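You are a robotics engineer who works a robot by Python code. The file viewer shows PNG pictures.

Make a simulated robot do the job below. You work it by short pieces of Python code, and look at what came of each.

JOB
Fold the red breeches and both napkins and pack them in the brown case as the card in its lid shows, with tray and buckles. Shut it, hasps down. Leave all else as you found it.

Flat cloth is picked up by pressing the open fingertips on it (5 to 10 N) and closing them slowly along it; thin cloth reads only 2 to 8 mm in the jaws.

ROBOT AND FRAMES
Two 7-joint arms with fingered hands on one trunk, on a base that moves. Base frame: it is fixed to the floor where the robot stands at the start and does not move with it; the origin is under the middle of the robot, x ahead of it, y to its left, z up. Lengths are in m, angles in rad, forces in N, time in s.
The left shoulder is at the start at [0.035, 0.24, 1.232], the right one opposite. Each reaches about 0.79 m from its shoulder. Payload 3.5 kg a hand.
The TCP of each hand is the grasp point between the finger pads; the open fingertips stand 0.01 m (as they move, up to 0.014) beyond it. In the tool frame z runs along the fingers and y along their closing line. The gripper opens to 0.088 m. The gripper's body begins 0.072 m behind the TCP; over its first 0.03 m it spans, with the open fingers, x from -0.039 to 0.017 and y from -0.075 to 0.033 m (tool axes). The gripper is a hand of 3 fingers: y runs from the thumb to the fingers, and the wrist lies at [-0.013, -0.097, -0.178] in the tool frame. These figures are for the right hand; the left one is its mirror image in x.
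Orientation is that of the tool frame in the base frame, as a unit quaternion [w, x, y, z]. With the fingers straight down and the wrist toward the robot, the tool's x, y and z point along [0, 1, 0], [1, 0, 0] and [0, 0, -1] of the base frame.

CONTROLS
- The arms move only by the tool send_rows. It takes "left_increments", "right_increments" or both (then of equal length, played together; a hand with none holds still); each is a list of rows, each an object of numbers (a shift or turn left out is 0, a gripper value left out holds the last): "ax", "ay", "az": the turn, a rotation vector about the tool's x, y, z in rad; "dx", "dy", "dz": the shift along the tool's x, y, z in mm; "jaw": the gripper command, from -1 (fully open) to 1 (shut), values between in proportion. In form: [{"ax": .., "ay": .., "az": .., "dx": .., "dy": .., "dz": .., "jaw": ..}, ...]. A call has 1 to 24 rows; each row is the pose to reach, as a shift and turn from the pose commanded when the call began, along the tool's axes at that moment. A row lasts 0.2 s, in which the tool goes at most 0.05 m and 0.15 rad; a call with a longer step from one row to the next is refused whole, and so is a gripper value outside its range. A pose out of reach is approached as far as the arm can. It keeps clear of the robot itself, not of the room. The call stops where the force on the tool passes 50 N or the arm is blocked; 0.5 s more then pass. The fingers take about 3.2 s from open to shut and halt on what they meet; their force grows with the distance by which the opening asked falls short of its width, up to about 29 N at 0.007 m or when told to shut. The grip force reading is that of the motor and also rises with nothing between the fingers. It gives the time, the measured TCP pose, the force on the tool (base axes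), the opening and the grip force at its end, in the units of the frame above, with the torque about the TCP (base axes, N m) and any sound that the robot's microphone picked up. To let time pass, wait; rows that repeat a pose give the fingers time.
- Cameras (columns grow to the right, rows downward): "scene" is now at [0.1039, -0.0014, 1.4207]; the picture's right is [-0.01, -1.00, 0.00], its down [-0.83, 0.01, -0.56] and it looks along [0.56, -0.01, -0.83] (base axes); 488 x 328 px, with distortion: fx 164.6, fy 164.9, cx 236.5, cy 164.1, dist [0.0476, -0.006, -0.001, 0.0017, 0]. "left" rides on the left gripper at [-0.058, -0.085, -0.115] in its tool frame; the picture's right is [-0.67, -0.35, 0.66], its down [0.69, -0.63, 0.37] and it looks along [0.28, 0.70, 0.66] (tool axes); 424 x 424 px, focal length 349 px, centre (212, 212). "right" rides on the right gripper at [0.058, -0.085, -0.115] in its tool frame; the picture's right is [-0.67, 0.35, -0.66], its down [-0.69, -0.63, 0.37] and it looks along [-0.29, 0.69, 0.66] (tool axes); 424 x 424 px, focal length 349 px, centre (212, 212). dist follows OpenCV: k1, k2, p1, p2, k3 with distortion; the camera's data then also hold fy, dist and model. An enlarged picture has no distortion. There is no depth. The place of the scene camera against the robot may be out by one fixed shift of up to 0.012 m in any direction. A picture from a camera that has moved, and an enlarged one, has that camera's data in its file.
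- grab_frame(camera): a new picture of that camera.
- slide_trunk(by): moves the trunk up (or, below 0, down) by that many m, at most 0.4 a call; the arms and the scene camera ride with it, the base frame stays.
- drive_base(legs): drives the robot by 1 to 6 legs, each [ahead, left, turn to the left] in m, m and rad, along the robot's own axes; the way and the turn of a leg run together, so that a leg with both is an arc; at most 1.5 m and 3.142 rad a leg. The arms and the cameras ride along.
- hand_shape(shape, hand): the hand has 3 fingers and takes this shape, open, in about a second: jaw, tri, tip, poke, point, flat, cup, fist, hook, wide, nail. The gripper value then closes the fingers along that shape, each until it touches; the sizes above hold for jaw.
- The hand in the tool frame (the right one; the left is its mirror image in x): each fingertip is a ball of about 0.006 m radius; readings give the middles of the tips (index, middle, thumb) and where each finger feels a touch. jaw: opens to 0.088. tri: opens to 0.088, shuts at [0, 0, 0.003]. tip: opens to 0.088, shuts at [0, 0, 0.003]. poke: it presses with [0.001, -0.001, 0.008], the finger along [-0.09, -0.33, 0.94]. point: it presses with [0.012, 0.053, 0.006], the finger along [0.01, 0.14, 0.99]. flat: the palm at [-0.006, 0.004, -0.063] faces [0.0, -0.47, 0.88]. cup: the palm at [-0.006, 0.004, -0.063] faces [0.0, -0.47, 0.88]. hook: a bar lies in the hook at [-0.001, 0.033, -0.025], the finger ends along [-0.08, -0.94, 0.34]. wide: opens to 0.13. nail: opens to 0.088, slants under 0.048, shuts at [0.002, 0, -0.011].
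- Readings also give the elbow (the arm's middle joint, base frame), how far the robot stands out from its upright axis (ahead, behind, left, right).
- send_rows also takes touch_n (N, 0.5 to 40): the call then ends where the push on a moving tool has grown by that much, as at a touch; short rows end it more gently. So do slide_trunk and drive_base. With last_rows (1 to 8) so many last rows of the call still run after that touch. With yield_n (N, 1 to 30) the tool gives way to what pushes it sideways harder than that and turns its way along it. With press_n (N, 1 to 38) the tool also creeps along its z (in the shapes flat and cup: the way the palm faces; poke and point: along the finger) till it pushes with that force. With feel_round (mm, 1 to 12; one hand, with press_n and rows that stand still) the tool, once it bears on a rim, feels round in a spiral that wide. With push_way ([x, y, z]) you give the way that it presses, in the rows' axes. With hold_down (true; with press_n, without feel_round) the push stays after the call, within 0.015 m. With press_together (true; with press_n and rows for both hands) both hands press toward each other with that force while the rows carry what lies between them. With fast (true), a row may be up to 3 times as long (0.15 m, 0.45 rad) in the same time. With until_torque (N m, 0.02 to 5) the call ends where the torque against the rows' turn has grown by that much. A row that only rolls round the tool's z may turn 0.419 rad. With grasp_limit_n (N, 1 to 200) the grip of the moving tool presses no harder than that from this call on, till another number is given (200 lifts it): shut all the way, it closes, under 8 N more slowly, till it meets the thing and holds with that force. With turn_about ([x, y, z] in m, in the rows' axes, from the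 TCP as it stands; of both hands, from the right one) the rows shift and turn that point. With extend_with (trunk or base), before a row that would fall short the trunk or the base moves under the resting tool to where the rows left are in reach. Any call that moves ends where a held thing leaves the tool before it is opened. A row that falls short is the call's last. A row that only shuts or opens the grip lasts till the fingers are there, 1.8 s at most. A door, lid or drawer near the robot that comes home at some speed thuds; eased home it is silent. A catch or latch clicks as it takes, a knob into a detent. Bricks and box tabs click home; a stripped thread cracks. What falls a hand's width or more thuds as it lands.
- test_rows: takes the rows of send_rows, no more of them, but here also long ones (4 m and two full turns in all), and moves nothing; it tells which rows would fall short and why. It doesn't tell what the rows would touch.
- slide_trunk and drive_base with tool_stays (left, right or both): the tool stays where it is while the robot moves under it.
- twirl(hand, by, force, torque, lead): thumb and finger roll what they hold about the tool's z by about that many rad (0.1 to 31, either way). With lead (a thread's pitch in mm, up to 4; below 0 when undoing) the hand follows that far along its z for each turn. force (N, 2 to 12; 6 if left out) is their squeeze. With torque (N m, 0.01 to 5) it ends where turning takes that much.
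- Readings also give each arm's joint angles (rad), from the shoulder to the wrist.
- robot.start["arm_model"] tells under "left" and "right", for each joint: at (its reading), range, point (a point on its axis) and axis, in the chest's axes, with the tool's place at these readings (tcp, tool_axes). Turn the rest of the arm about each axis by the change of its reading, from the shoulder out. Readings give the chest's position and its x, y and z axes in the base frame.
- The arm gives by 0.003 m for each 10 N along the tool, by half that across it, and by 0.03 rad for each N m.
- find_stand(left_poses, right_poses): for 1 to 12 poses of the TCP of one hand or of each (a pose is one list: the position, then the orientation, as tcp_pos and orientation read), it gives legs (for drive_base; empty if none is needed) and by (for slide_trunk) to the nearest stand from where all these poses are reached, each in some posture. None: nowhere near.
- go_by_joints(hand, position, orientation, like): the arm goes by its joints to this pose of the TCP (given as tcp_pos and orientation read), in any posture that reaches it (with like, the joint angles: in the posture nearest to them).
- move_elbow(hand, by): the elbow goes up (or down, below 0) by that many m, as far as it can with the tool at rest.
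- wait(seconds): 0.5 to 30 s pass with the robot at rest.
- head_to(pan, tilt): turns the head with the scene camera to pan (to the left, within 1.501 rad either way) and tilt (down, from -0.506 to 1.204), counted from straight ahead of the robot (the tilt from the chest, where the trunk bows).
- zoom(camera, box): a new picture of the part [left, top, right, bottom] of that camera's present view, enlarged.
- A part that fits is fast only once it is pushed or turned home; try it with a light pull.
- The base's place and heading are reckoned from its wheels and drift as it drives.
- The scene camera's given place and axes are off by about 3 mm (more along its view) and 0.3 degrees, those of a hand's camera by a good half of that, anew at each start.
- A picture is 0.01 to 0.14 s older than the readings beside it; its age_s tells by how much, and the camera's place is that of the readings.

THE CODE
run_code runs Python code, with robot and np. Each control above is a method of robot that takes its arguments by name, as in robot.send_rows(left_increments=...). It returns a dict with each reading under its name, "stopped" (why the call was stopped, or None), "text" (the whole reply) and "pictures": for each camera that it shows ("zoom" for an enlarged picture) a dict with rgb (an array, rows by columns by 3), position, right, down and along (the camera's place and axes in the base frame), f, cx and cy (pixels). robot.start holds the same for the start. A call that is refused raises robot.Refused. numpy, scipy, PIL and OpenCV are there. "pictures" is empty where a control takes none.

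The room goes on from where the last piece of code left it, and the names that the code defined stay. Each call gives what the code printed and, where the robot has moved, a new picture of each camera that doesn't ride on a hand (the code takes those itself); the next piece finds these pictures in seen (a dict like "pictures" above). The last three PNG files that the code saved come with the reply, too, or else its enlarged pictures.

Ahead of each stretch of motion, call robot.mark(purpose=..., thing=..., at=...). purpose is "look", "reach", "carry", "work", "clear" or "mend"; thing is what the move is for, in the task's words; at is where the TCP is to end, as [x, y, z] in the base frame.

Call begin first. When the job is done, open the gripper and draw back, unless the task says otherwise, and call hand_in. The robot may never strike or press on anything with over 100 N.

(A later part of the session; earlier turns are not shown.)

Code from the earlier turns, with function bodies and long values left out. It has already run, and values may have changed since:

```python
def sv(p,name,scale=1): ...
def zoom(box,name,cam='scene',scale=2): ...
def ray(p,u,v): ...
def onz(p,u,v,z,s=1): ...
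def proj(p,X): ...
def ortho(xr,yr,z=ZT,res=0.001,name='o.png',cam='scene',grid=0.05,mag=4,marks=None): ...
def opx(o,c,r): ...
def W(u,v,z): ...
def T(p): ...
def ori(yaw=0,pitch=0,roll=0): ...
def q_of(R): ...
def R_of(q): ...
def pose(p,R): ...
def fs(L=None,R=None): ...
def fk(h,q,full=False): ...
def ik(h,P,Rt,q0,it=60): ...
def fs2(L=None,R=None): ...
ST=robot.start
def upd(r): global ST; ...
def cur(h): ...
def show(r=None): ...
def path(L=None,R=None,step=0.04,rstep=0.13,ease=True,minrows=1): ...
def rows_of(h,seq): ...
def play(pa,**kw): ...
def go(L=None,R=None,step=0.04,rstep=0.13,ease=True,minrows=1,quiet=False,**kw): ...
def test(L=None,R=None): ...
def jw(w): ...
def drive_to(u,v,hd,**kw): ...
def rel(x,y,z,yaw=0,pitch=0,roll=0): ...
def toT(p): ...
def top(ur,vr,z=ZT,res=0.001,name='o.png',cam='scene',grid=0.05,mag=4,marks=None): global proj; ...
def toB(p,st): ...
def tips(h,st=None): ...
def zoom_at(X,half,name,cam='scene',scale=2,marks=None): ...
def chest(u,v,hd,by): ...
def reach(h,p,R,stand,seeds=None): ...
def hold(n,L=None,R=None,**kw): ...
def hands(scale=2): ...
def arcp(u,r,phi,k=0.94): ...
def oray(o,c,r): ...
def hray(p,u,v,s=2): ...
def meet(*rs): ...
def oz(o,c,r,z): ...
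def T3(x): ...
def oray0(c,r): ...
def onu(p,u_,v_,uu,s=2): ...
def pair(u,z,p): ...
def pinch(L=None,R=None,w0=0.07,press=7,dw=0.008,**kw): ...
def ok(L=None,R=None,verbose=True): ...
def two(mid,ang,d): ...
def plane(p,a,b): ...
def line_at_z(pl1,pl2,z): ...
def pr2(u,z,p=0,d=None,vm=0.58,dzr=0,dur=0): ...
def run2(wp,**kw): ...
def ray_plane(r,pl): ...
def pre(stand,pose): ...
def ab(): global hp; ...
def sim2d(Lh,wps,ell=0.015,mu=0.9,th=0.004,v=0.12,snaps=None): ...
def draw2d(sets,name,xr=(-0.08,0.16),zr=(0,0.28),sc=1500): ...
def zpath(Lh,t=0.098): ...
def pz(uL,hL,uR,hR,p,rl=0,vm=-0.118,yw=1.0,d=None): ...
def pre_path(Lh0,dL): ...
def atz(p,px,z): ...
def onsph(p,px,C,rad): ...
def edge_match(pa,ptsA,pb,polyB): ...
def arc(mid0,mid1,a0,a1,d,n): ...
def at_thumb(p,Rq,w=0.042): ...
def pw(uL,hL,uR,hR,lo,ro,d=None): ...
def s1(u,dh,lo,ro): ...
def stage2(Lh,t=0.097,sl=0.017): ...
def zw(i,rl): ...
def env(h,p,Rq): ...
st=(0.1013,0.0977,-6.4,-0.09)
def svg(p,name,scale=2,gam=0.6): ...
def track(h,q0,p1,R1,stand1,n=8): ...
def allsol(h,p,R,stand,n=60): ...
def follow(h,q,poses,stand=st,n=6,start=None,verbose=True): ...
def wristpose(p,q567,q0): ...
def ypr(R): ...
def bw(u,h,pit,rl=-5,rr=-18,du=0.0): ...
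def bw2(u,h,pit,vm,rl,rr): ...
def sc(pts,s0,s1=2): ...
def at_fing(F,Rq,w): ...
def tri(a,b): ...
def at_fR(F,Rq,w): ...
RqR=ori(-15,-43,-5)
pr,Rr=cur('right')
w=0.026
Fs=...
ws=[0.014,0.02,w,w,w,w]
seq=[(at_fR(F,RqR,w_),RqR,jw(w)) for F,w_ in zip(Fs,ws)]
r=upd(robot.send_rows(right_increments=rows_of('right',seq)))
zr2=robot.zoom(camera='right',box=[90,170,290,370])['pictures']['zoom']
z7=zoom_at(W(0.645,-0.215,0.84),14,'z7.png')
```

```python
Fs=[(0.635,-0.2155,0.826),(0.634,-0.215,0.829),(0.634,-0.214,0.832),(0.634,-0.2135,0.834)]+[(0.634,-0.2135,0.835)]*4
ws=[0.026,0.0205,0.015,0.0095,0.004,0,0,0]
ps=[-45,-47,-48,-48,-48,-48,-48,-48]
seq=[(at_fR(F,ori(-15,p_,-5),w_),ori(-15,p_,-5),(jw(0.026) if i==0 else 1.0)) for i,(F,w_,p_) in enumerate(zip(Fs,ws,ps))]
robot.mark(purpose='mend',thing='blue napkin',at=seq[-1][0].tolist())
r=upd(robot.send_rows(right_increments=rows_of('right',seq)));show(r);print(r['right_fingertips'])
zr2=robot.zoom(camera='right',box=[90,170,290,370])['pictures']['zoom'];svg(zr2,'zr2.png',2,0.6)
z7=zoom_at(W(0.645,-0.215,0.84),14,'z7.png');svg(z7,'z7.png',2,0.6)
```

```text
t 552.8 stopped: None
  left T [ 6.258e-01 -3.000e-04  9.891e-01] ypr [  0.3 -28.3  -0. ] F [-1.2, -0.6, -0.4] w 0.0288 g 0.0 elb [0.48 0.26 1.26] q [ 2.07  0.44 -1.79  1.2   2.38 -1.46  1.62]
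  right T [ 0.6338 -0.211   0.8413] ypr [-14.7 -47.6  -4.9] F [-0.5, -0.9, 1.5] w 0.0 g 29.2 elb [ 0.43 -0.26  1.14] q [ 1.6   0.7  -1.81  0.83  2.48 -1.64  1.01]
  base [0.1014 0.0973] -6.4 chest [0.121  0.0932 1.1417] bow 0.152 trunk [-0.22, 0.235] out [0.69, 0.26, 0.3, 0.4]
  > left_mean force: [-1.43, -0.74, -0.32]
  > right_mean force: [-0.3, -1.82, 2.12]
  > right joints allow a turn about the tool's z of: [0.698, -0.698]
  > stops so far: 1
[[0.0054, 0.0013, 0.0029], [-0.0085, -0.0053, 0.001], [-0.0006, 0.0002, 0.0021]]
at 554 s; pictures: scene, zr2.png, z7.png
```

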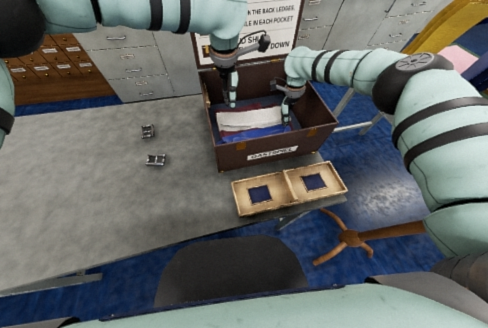

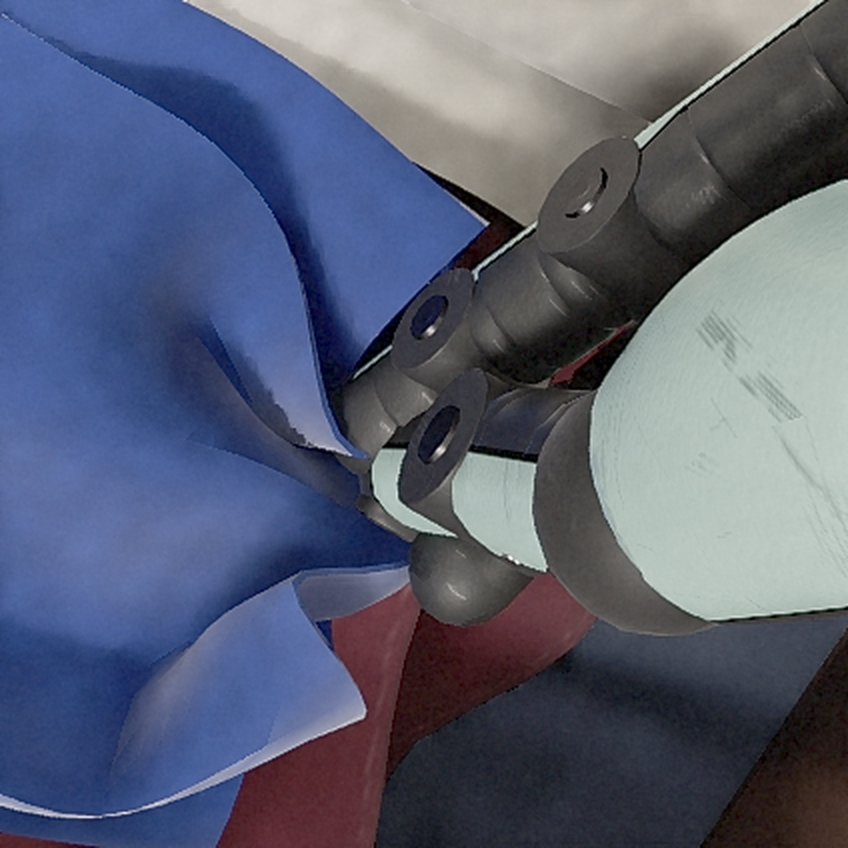

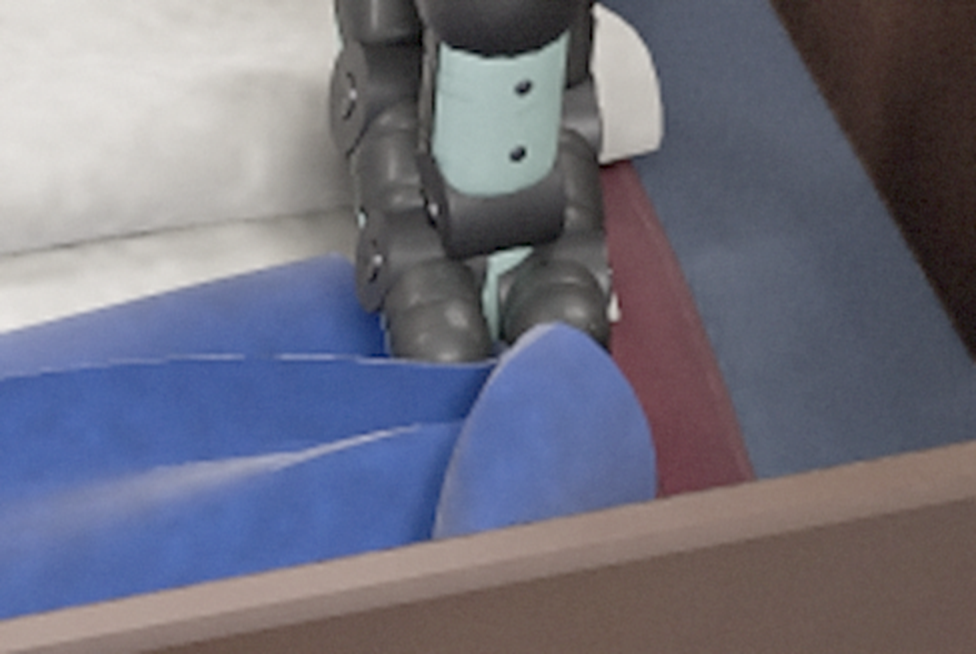

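```python
Rw=[(W(0.640,-0.209,0.865),ori(-12,-42,-3)),(W(0.665,-0.200,0.905),ori(-8,-30,0))]
robot.mark(purpose='mend',thing='blue napkin',at=Rw[-1][0].tolist())
go(R=Rw,step=0.016);print(ST['right_fingertips'])
zr2=robot.grab_frame(camera='right')['pictures']['right'];svg(zr2,'zr2.png',2,0.6)
z2=zoom_at(W(0.64,-0.09,0.86),46,'z2.png');svg(z2,'z2.png',2.2,0.7)
tl=top((0.5,0.75),(-0.2,0.1),z=0.83,name='tl.png',res=0.0003,cam='left',mag=3,grid=0.02)
```

```text
t 555.7 stopped: None
  left T [ 6.265e-01 -5.000e-04  9.892e-01] ypr [  0.3 -28.4   0.1] F [-1.0, -0.8, -0.6] w 0.0288 g 0.0 elb [0.48 0.26 1.26] q [ 2.07  0.44 -1.79  1.19  2.38 -1.46  1.62]
  right T [ 0.6646 -0.1994  0.9053] ypr [ -8.4 -30.4   0.1] F [0.6, -0.2, 1.5] w 0.0 g 29.0 elb [ 0.41 -0.3   1.2 ] q [ 1.73  0.9  -1.78  1.18  2.22 -1.34  0.99]
  base [0.1014 0.0974] -6.4 chest [0.1207 0.0931 1.1429] bow 0.151 trunk [-0.22, 0.235] out [0.66, 0.26, 0.3, 0.44]
  > right joints allow a turn about the tool's z of: [1.222, -1.047]
  > stops so far: 1
[[0.0037, -0.0061, -0.0001], [-0.0082, -0.0086, -0.0022], [-0.0016, 0.0115, -0.0036]]
at 556 s; pictures: scene, zr2.png, z2.png, tl.png
```

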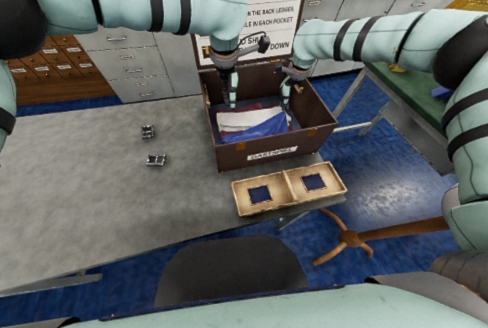

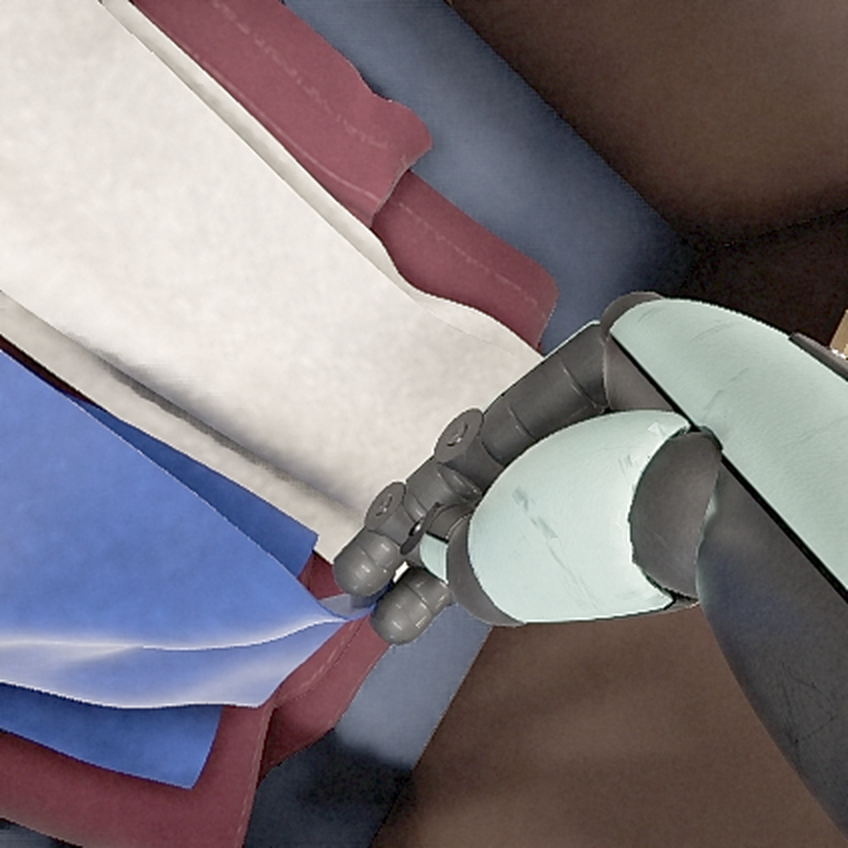

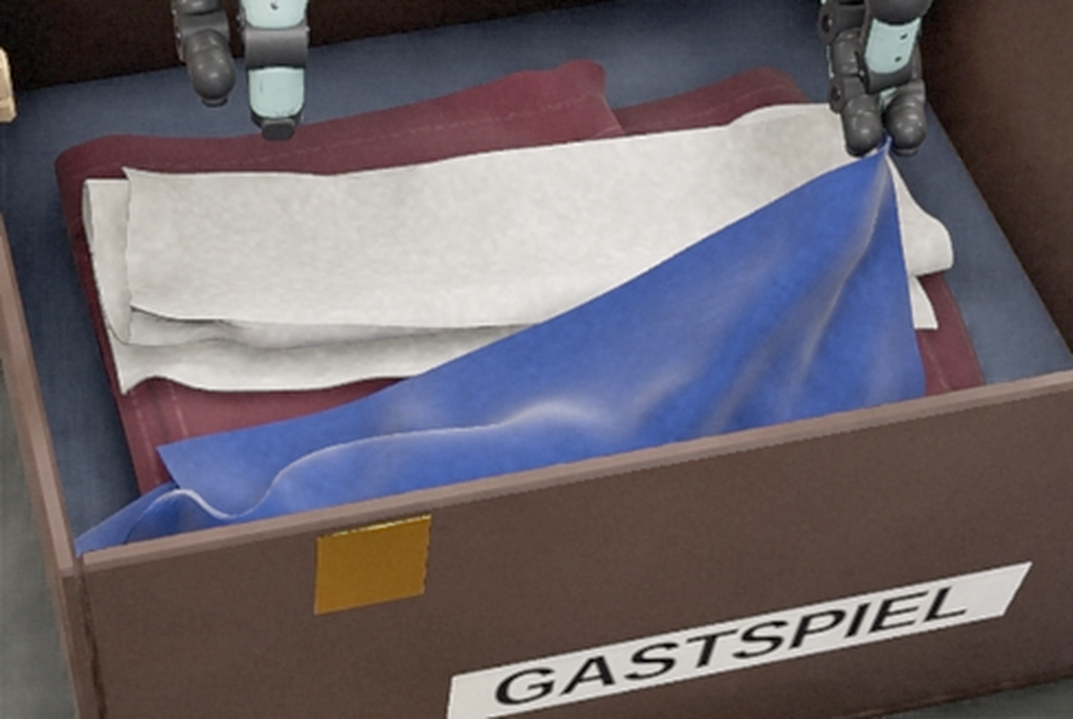

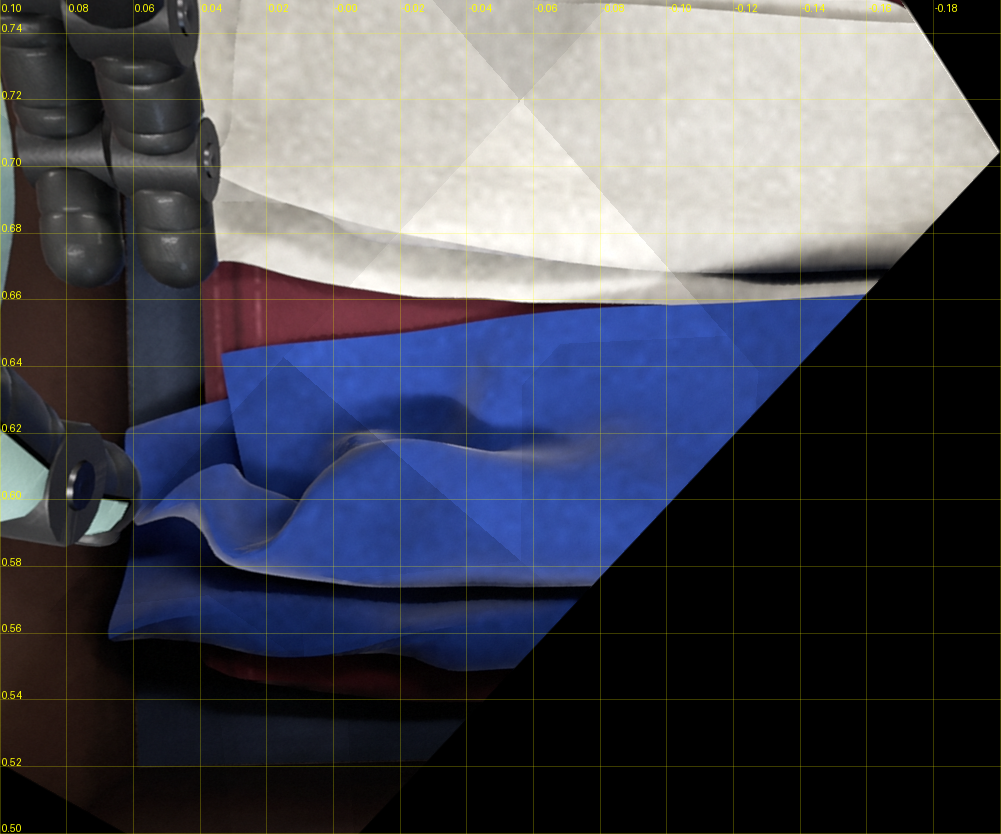

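```python
zl=robot.zoom(camera='left',box=[234,150,404,320])['pictures']['zoom'];svg(zl,'zl.png',2,0.5)
z5=zoom_at(W(0.64,-0.01,0.84),20,'z5.png');svg(z5,'z5.png',2,0.55)
```

```text
at 556 s; pictures: zl.png, z5.png
```

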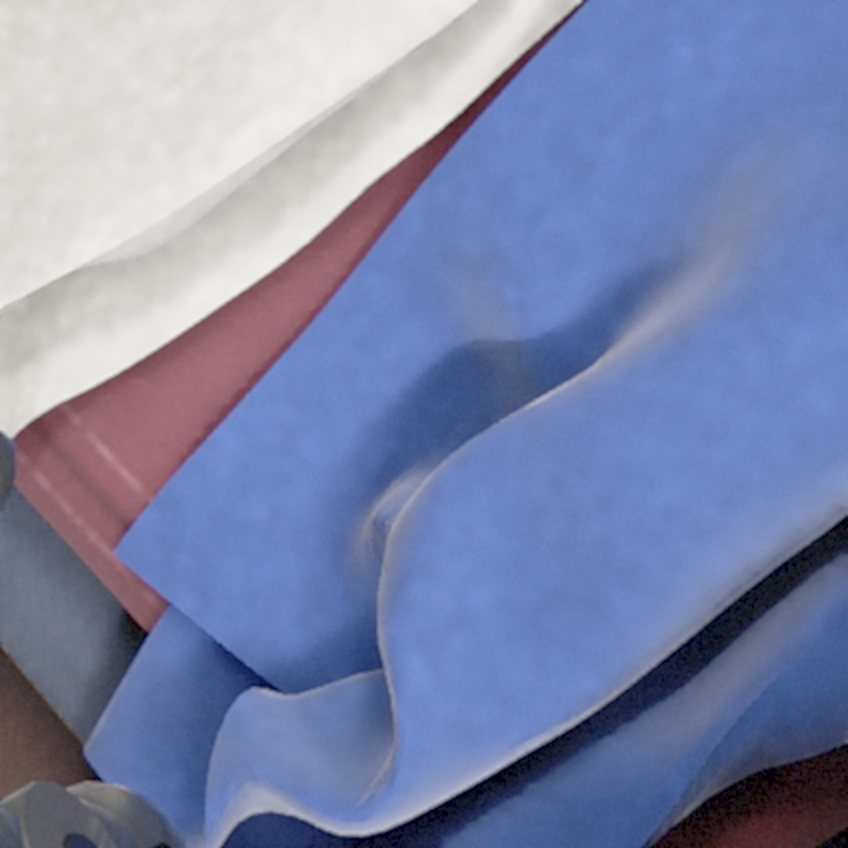

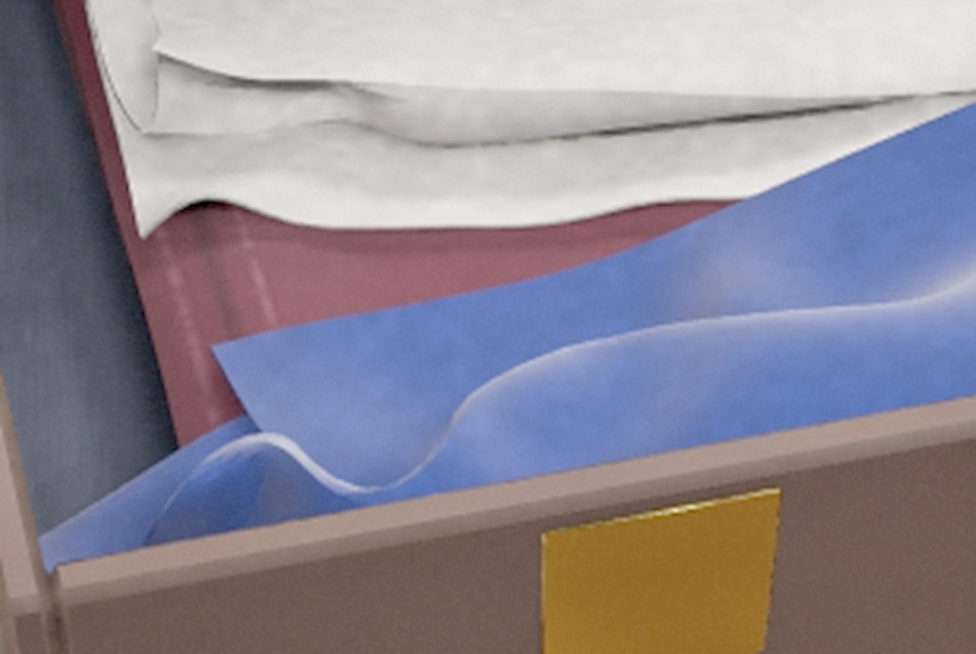

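```python
def em(pa,pts,pb,poly):
    poly=np.array(poly,float);dense=np.concatenate([np.linspace(poly[i],poly[i+1],30) for i in range(len(poly)-1)]);out=[]
    for a in pts:
        best=min((tri(hray(pa,*a),hray(pb,*b)) for b in dense),key=lambda m:m[1][0]);out.append(best);print('  ',a,best)
    return out
print('L corner',tri(hray(zl,114,551),hray(z5,213,346)))
print('top edge');em(zl,[(160,495),(230,415),(300,335),(380,235),(470,125),(580,3)],z5,[(213,346),(300,328),(400,306),(500,286),(600,260),(680,228),(760,193),(870,148),(976,103)])
print('first fold');em(zl,[(100,715),(145,635),(168,606)],z5,[(42,537),(110,495),(180,450),(248,414),(280,400)])
print('white edge');em(zl,[(40,415),(130,365),(220,305),(300,248),(400,162)],z5,[(142,237),(175,210),(215,202),(250,210),(300,225),(400,228),(520,227),(600,212),(680,202),(750,200)])
print('wave');em(zl,[(250,688),(390,540),(450,455),(530,405)],z5,[(200,465),(260,434),(300,450),(345,485),(380,490),(420,470),(460,405),(520,365),(600,338),(700,320),(800,310)])
```

```text
L corner (array([0.644 , 0.0334, 0.8334]), [0.001, 0.001])
top edge
   (160, 495) (array([0.6453, 0.0193, 0.834 ]), [0.0, 0.0])
   (230, 415) (array([6.475e-01, 7.000e-04, 8.330e-01]), [0.0, 0.0])
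   (300, 335) (array([ 0.6496, -0.0175,  0.8322]), [0.0001, 0.0001])
   (380, 235) (array([ 0.6528, -0.0386,  0.8332]), [0.0001, 0.0001])
   (470, 125) (array([ 0.6549, -0.0613,  0.8395]), [0.0001, 0.0001])
   (580, 3) (array([ 0.6558, -0.0852,  0.8475]), [0.0001, 0.0001])
first fold
   (100, 715) (array([0.6243, 0.0572, 0.8249]), [0.0, 0.0])
   (145, 635) (array([0.6293, 0.0389, 0.8308]), [0.0, 0.0])
   (168, 606) (array([0.6302, 0.0313, 0.8338]), [0.0, 0.0])
white edge
   (40, 415) (array([0.67  , 0.0258, 0.8356]), [0.0, 0.0])
   (130, 365) (array([0.6661, 0.0083, 0.8315]), [0.0, 0.0])
   (220, 305) (array([ 0.6631, -0.0105,  0.8304]), [0.0, 0.0])
   (300, 248) (array([ 0.6605, -0.0275,  0.8322]), [0.0, 0.0])
   (400, 162) (array([ 0.6596, -0.0493,  0.832 ]), [0.0, 0.0])
wave
   (250, 688) (array([0.6107, 0.0257, 0.847 ]), [0.0, 0.0])
   (390, 540) (array([ 0.6138, -0.0093,  0.8556]), [0.0, 0.0])
   (450, 455) (array([ 0.6176, -0.0248,  0.8541]), [0.0001, 0.0001])
   (530, 405) (array([ 0.6154, -0.0386,  0.8568]), [0.0, 0.0])
at 556 s; pictures: none, as the robot has not moved
```

```python
def at_fL(F,Rq,w): return W(*F)-Rq.apply([0.002,w/2+0.006,0.003])
RqL=ori(3,-37,9);w=0.026
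PL=at_fL((0.662,0.010,0.83),RqL,w)
print([T(PL+RqL.apply(x)).round(3).tolist() for x in([0.024,0.033,-0.09],[0.039,-0.075,-0.072],[0,-0.019,0.002])],reach('left',PL,RqL,st,[np.array(ST['left_joint angles'])]))
Lw=[(PL+[0,0,0.05],RqL,jw(w))];Rw=[(W(0.672,-0.157,0.974),ori(0,-15,8))]
print(env('left',*Lw[0][:2])['cam'],env('right',*Rw[0])['cam'])
if ok(Lw,Rw):
    robot.mark(purpose='mend',thing='blue napkin',at=Lw[-1][0].tolist())
    go(Lw,Rw,step=0.018)
    zl=robot.zoom(camera='left',box=[150,150,424,424])['pictures']['zoom'];svg(zl,'zl.png',2,0.5)
    z5=zoom_at(W(0.64,-0.02,0.85),24,'z5.png');svg(z5,'z5.png',2,0.55)
```

```text
[[0.728, 0.025, 0.898], [0.631, 0.027, 0.951], [0.633, 0.003, 0.853]] None
([0.654, -0.074, 1.026], 0.022) ([0.62, -0.118, 1.114], 0.022)
t 558.2 stopped: None
  left T [0.65   0.0039 0.893 ] ypr [  2.7 -36.9   8.9] F [-0.9, -0.2, 0.8] w 0.0269 g 0.1 elb [0.48 0.19 1.15] q [ 1.8   0.11 -1.74  0.57  2.44 -1.76  1.49]
  right T [ 0.6712 -0.157   0.9733] ypr [ -0.1 -15.1   7.7] F [0.2, 0.3, -0.3] w 0.0 g 3.5 elb [ 0.38 -0.33  1.23] q [ 1.81  1.07 -1.68  1.49  2.01 -1.11  1.01]
  base [0.1014 0.0974] -6.4 chest [0.1205 0.0926 1.1428] bow 0.15 trunk [-0.22, 0.235] out [0.65, 0.26, 0.31, 0.48]
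  > left joints allow a turn about the tool's z of: [1.222, -0.175]
  > right joints allow a turn about the tool's z of: [0.524, -1.396]
  > stops so far: 1
at 559 s; pictures: scene, zl.png, z5.png
```

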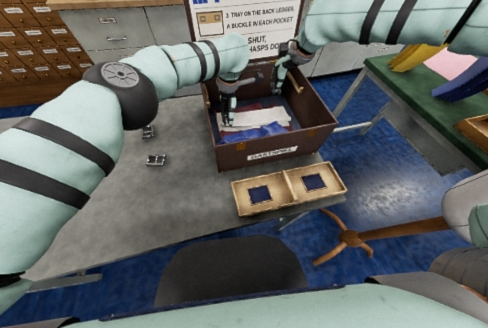

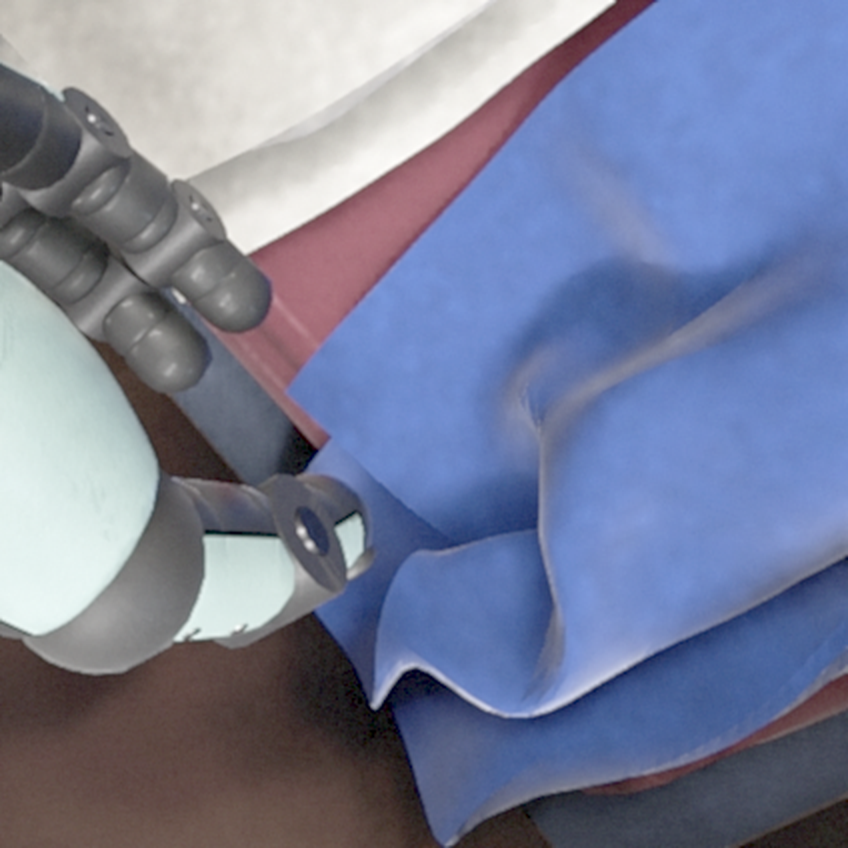

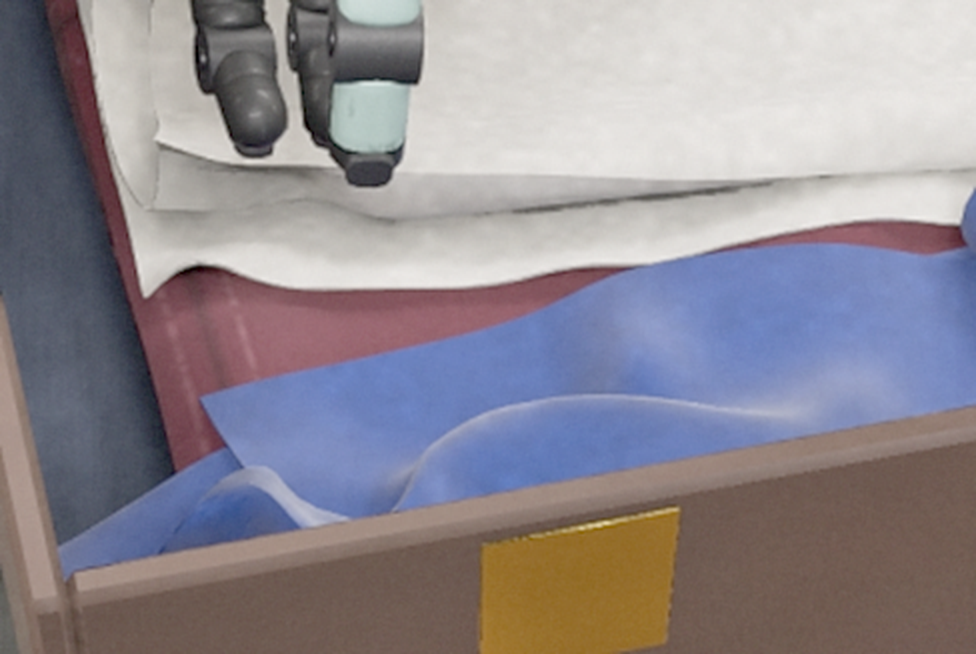

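```python
print(ST['right_fingertips'])
z2=zoom_at(W(0.64,-0.09,0.86),46,'z2.png');svg(z2,'z2.png',2.2,0.7)
zr=robot.grab_frame(camera='right')['pictures']['right'];svg(zr,'zr.png',2.2,0.6)
tl=top((0.5,0.75),(-0.2,0.1),z=0.83,name='tl.png',res=0.0003,cam='left',mag=1,grid=0.02)
```

```text
[[0.0073, 0.0004, 0.0004], [-0.0088, -0.0023, -0.0014], [-0.0015, 0.008, -0.0001]]
at 559 s; pictures: z2.png, zr.png, tl.png
```

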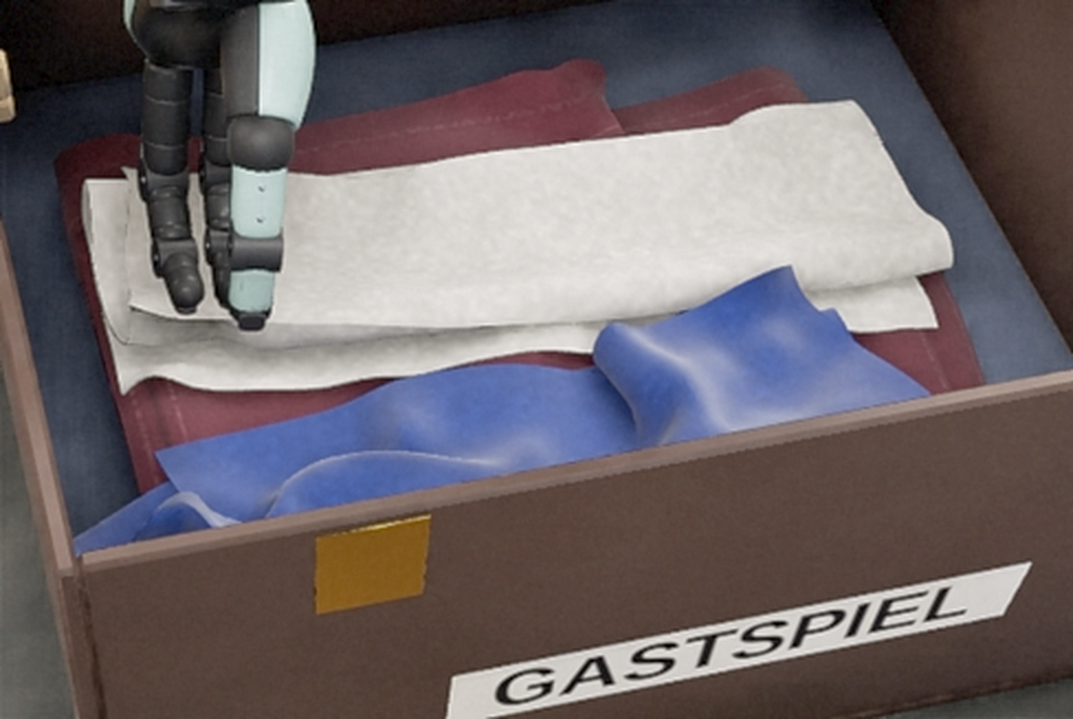

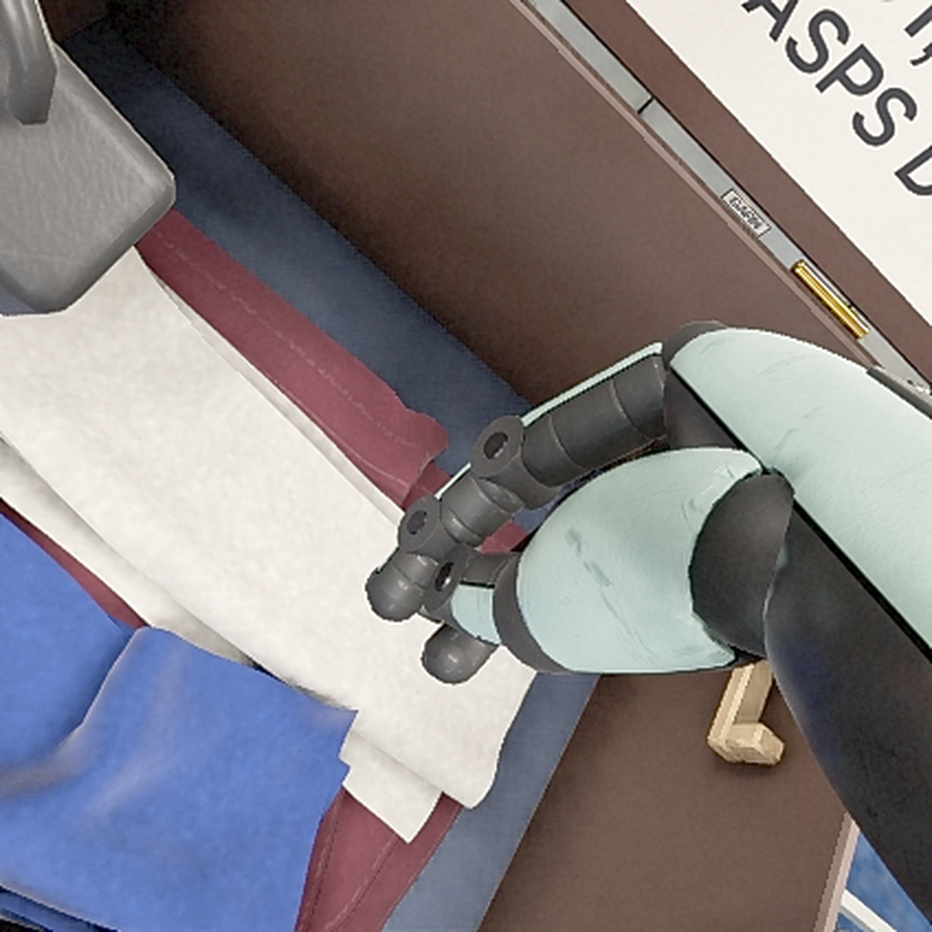

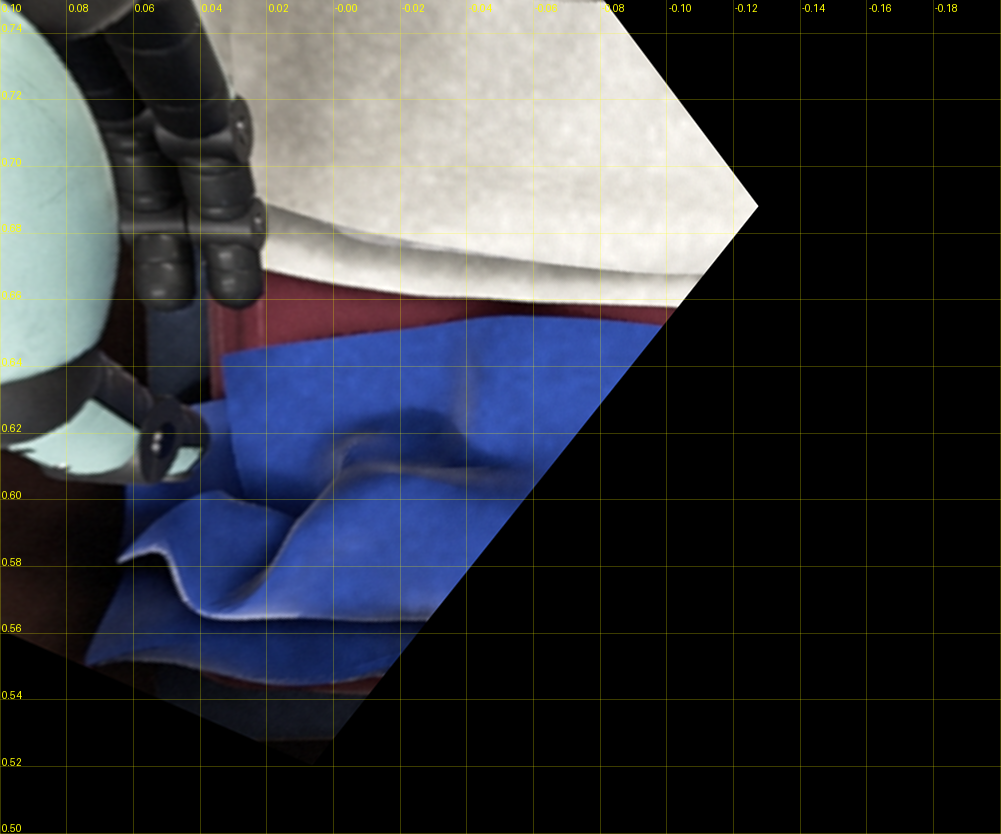

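```python
zr=robot.zoom(camera='right',box=[40,254,210,424])['pictures']['zoom'];svg(zr,'zr.png',2,0.6)
z6=zoom_at(W(0.655,-0.17,0.84),17,'z6.png');svg(z6,'z6.png',2,0.6)
```

```text
at 559 s; pictures: zr.png, z6.png
```

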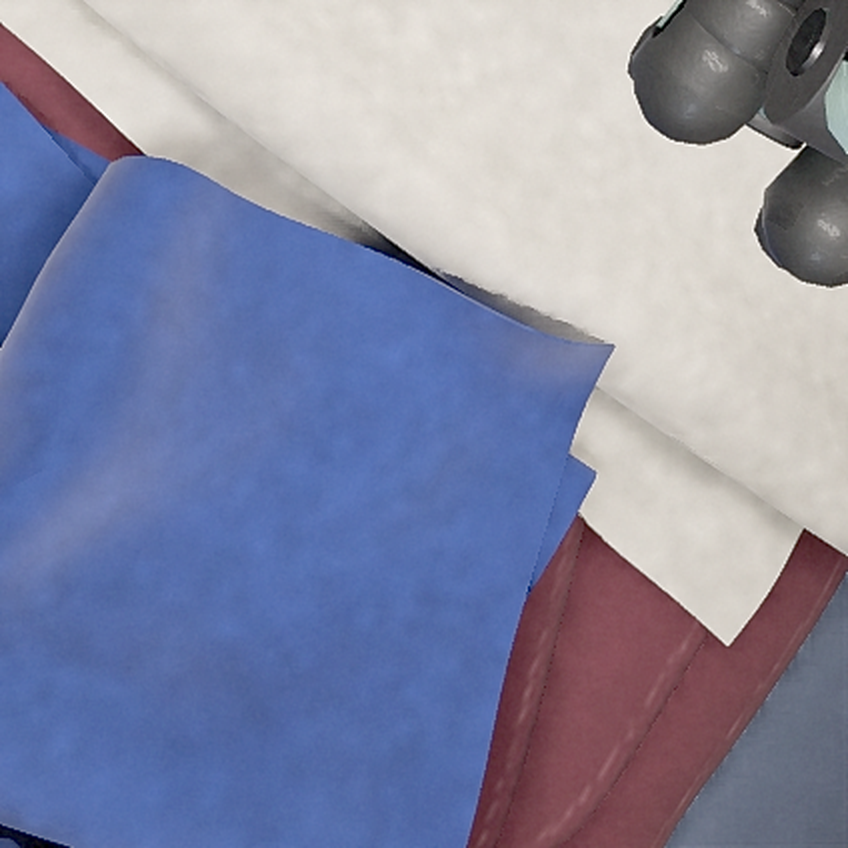

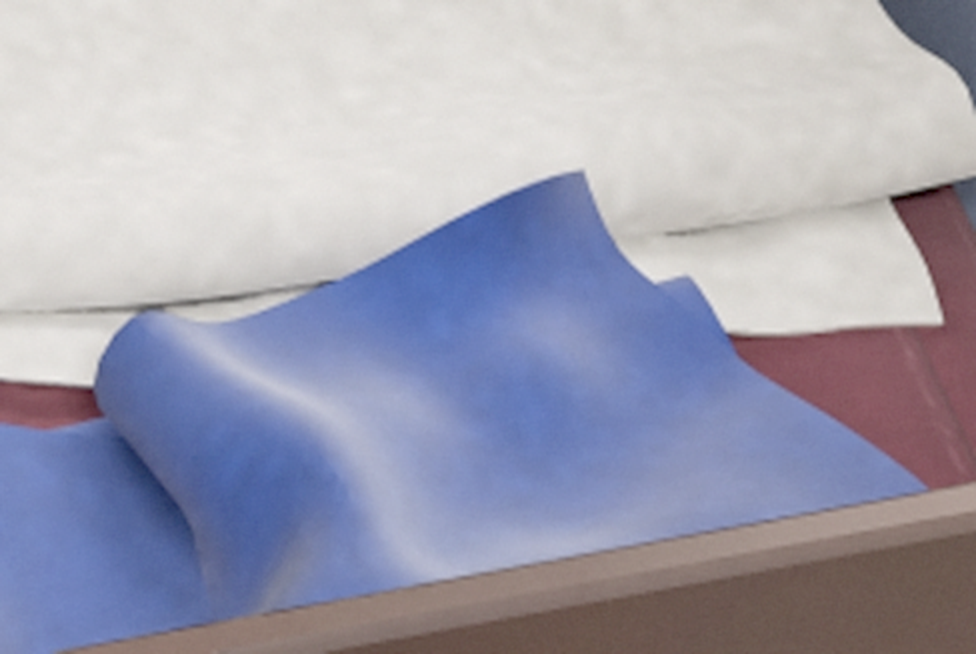

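```python
print('R corner',tri(hray(zr,614,345),hray(z6,582,171)))
print('fold end',tri(hray(zr,597,474),hray(z6,689,277)))
print('top edge');em(zr,[(570,341),(520,320),(460,290),(400,260),(320,228),(240,195),(160,157)],z6,[(582,171),(540,180),(480,208),(400,250),(330,283),(270,310),(225,323),(190,320),(150,311),(120,328)])
print('side edge');em(zr,[(598,385),(580,428),(565,470),(545,540)],z6,[(582,171),(598,212),(620,252),(655,283),(700,320),(740,358),(800,400)])
```

```text
R corner (array([ 0.6775, -0.1928,  0.8366]), [0.001, 0.001])
fold end (array([ 0.6616, -0.2044,  0.8298]), [0.0007, 0.0007])
top edge
   (570, 341) (array([ 0.6725, -0.186 ,  0.8421]), [0.0, 0.0])
   (520, 320) (array([ 0.6702, -0.1776,  0.8426]), [0.0, 0.0])
   (460, 290) (array([ 0.6689, -0.1679,  0.8393]), [0.0, 0.0])
   (400, 260) (array([ 0.6676, -0.1582,  0.836 ]), [0.0, 0.0])
   (320, 228) (array([ 0.6644, -0.1458,  0.8346]), [0.0, 0.0])
   (240, 195) (array([ 0.6609, -0.1332,  0.8362]), [0.0, 0.0])
   (160, 157) (array([ 0.6572, -0.1207,  0.8445]), [0.0, 0.0])
side edge
   (598, 385) (array([ 0.6732, -0.1986,  0.8243]), [0.0, 0.0])
   (580, 428) (array([ 0.6657, -0.1994,  0.827 ]), [0.0, 0.0])
   (565, 470) (array([ 0.659 , -0.2006,  0.8289]), [0.0, 0.0])
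   (545, 540) (array([ 0.6491, -0.2036,  0.8305]), [0.0, 0.0])
at 559 s; pictures: none, as the robot has not moved
```

```python
RqL=ori(3,-42,9);w=0.026
robot.mark(purpose='mend',thing='blue napkin',at=at_fL((0.655,0.011,0.826),RqL,w).tolist())
r=upd(robot.slide_trunk(by=-0.032));st=(st[0],st[1],st[2],-0.122)
print([T(x).round(4) for x in tips('left')])
Fs=[(0.658,0.011,0.842),(0.656,0.011,0.834),(0.6555,0.011,0.828),(0.655,0.011,0.8255),(0.655,0.011,0.8255),(0.655,0.011,0.8255)]
Lw=[(at_fL(F,RqL,w),RqL) for F in Fs]
if ok(L=[Lw[0],Lw[-1]]):
    Rs_=[ori(3,-39,9),ori(3,-41,9)]+[RqL]*4
    seq=[(at_fL(F,R_,w),R_,None) for F,R_ in zip(Fs,Rs_)]
    pr,Rr=cur('right')
    r=upd(robot.send_rows(left_increments=rows_of('left',seq),right_increments=[{'jaw':jw(0.026)} for _ in seq]));show(r)
    print([T(x).round(4) for x in tips('left')])
    zl=robot.zoom(camera='left',box=[134,170,334,370])['pictures']['zoom'];svg(zl,'zl.png',2,0.55)
    z5=zoom_at(W(0.645,0.01,0.84),14,'z5.png');svg(z5,'z5.png',2,0.55)
```

```text
[array([0.6616, 0.0037, 0.8485]), array([0.6607, 0.0163, 0.8504]), array([0.6305, 0.0035, 0.8717])]
t 562.0 stopped: None
  left T [0.6451 0.0052 0.8395] ypr [  2.8 -41.7   9.1] F [0.4, 0.3, 1.0] w 0.0269 g 0.0 elb [0.49 0.2  1.07] q [ 1.64  0.1  -1.16  0.58  2.01 -2.05  1.65]
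  right T [ 0.6729 -0.1567  0.9405] ypr [  0.4 -15.2   7.9] F [-0.4, 0.5, 0.2] w 0.0253 g 0.1 elb [ 0.38 -0.35  1.14] q [ 1.6   1.09 -1.28  1.55  1.9  -1.37  1.13]
  base [0.1014 0.0973] -6.4 chest [0.1332 0.0914 1.1085] bow 0.193 trunk [-0.188, 0.267] out [0.65, 0.26, 0.31, 0.49]
  > left_mean force: [0.41, 0.28, 0.92]
  > right_mean force: [-1.38, -0.78, -0.25]
  > left joints allow a turn about the tool's z of: [1.222, 0.0]
  > right joints allow a turn about the tool's z of: [1.745, -1.571]
  > stops so far: 1
[array([0.6575, 0.0038, 0.8242]), array([0.6566, 0.0164, 0.8262]), array([0.6284, 0.0032, 0.8499])]
at 562 s; pictures: scene, zl.png, z5.png
```

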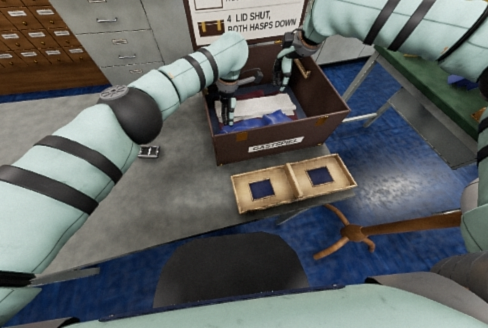

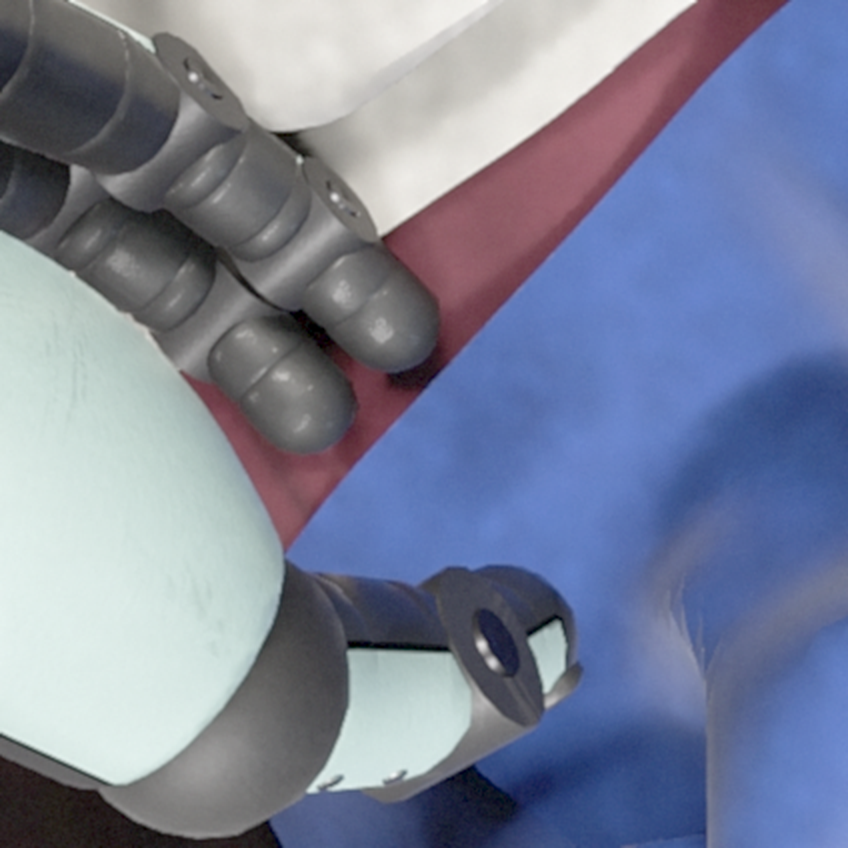

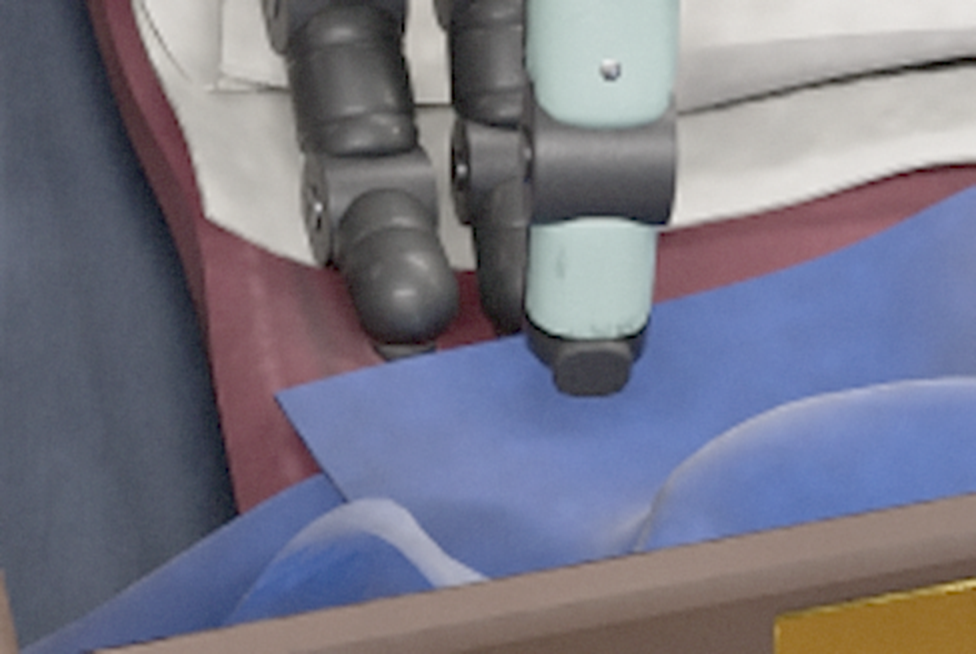

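```python
Fs=[(0.652,0.011,0.826),(0.648,0.011,0.8262),(0.644,0.011,0.8264),(0.640,0.011,0.8268),(0.636,0.011,0.828),(0.633,0.011,0.830),(0.633,0.011,0.830)]
seq=[(at_fL(F,RqL,w),RqL,None) for F in Fs]
robot.mark(purpose='mend',thing='blue napkin',at=seq[-1][0].tolist())
r=upd(robot.send_rows(left_increments=rows_of('left',seq)));print(r['stopped'],r['left_force'],r['left_width'],r['left_fingertips'])
print([T(x).round(4) for x in tips('left')])
zl=robot.zoom(camera='left',box=[134,170,334,370])['pictures']['zoom'];svg(zl,'zl.png',2,0.55)
z5=zoom_at(W(0.645,0.01,0.84),14,'z5.png');svg(z5,'z5.png',2,0.55)
```

```text
None [0.6, 0.7, -0.1] 0.0269 [[-0.0053, 0.0194, 0.004], [0.0084, 0.0188, 0.0031], [0.0005, -0.0195, 0.0033]]
[array([0.6321, 0.0047, 0.8272]), array([0.6316, 0.0181, 0.8304]), array([0.6038, 0.0048, 0.8544])]
at 564 s; pictures: scene, zl.png, z5.png
```

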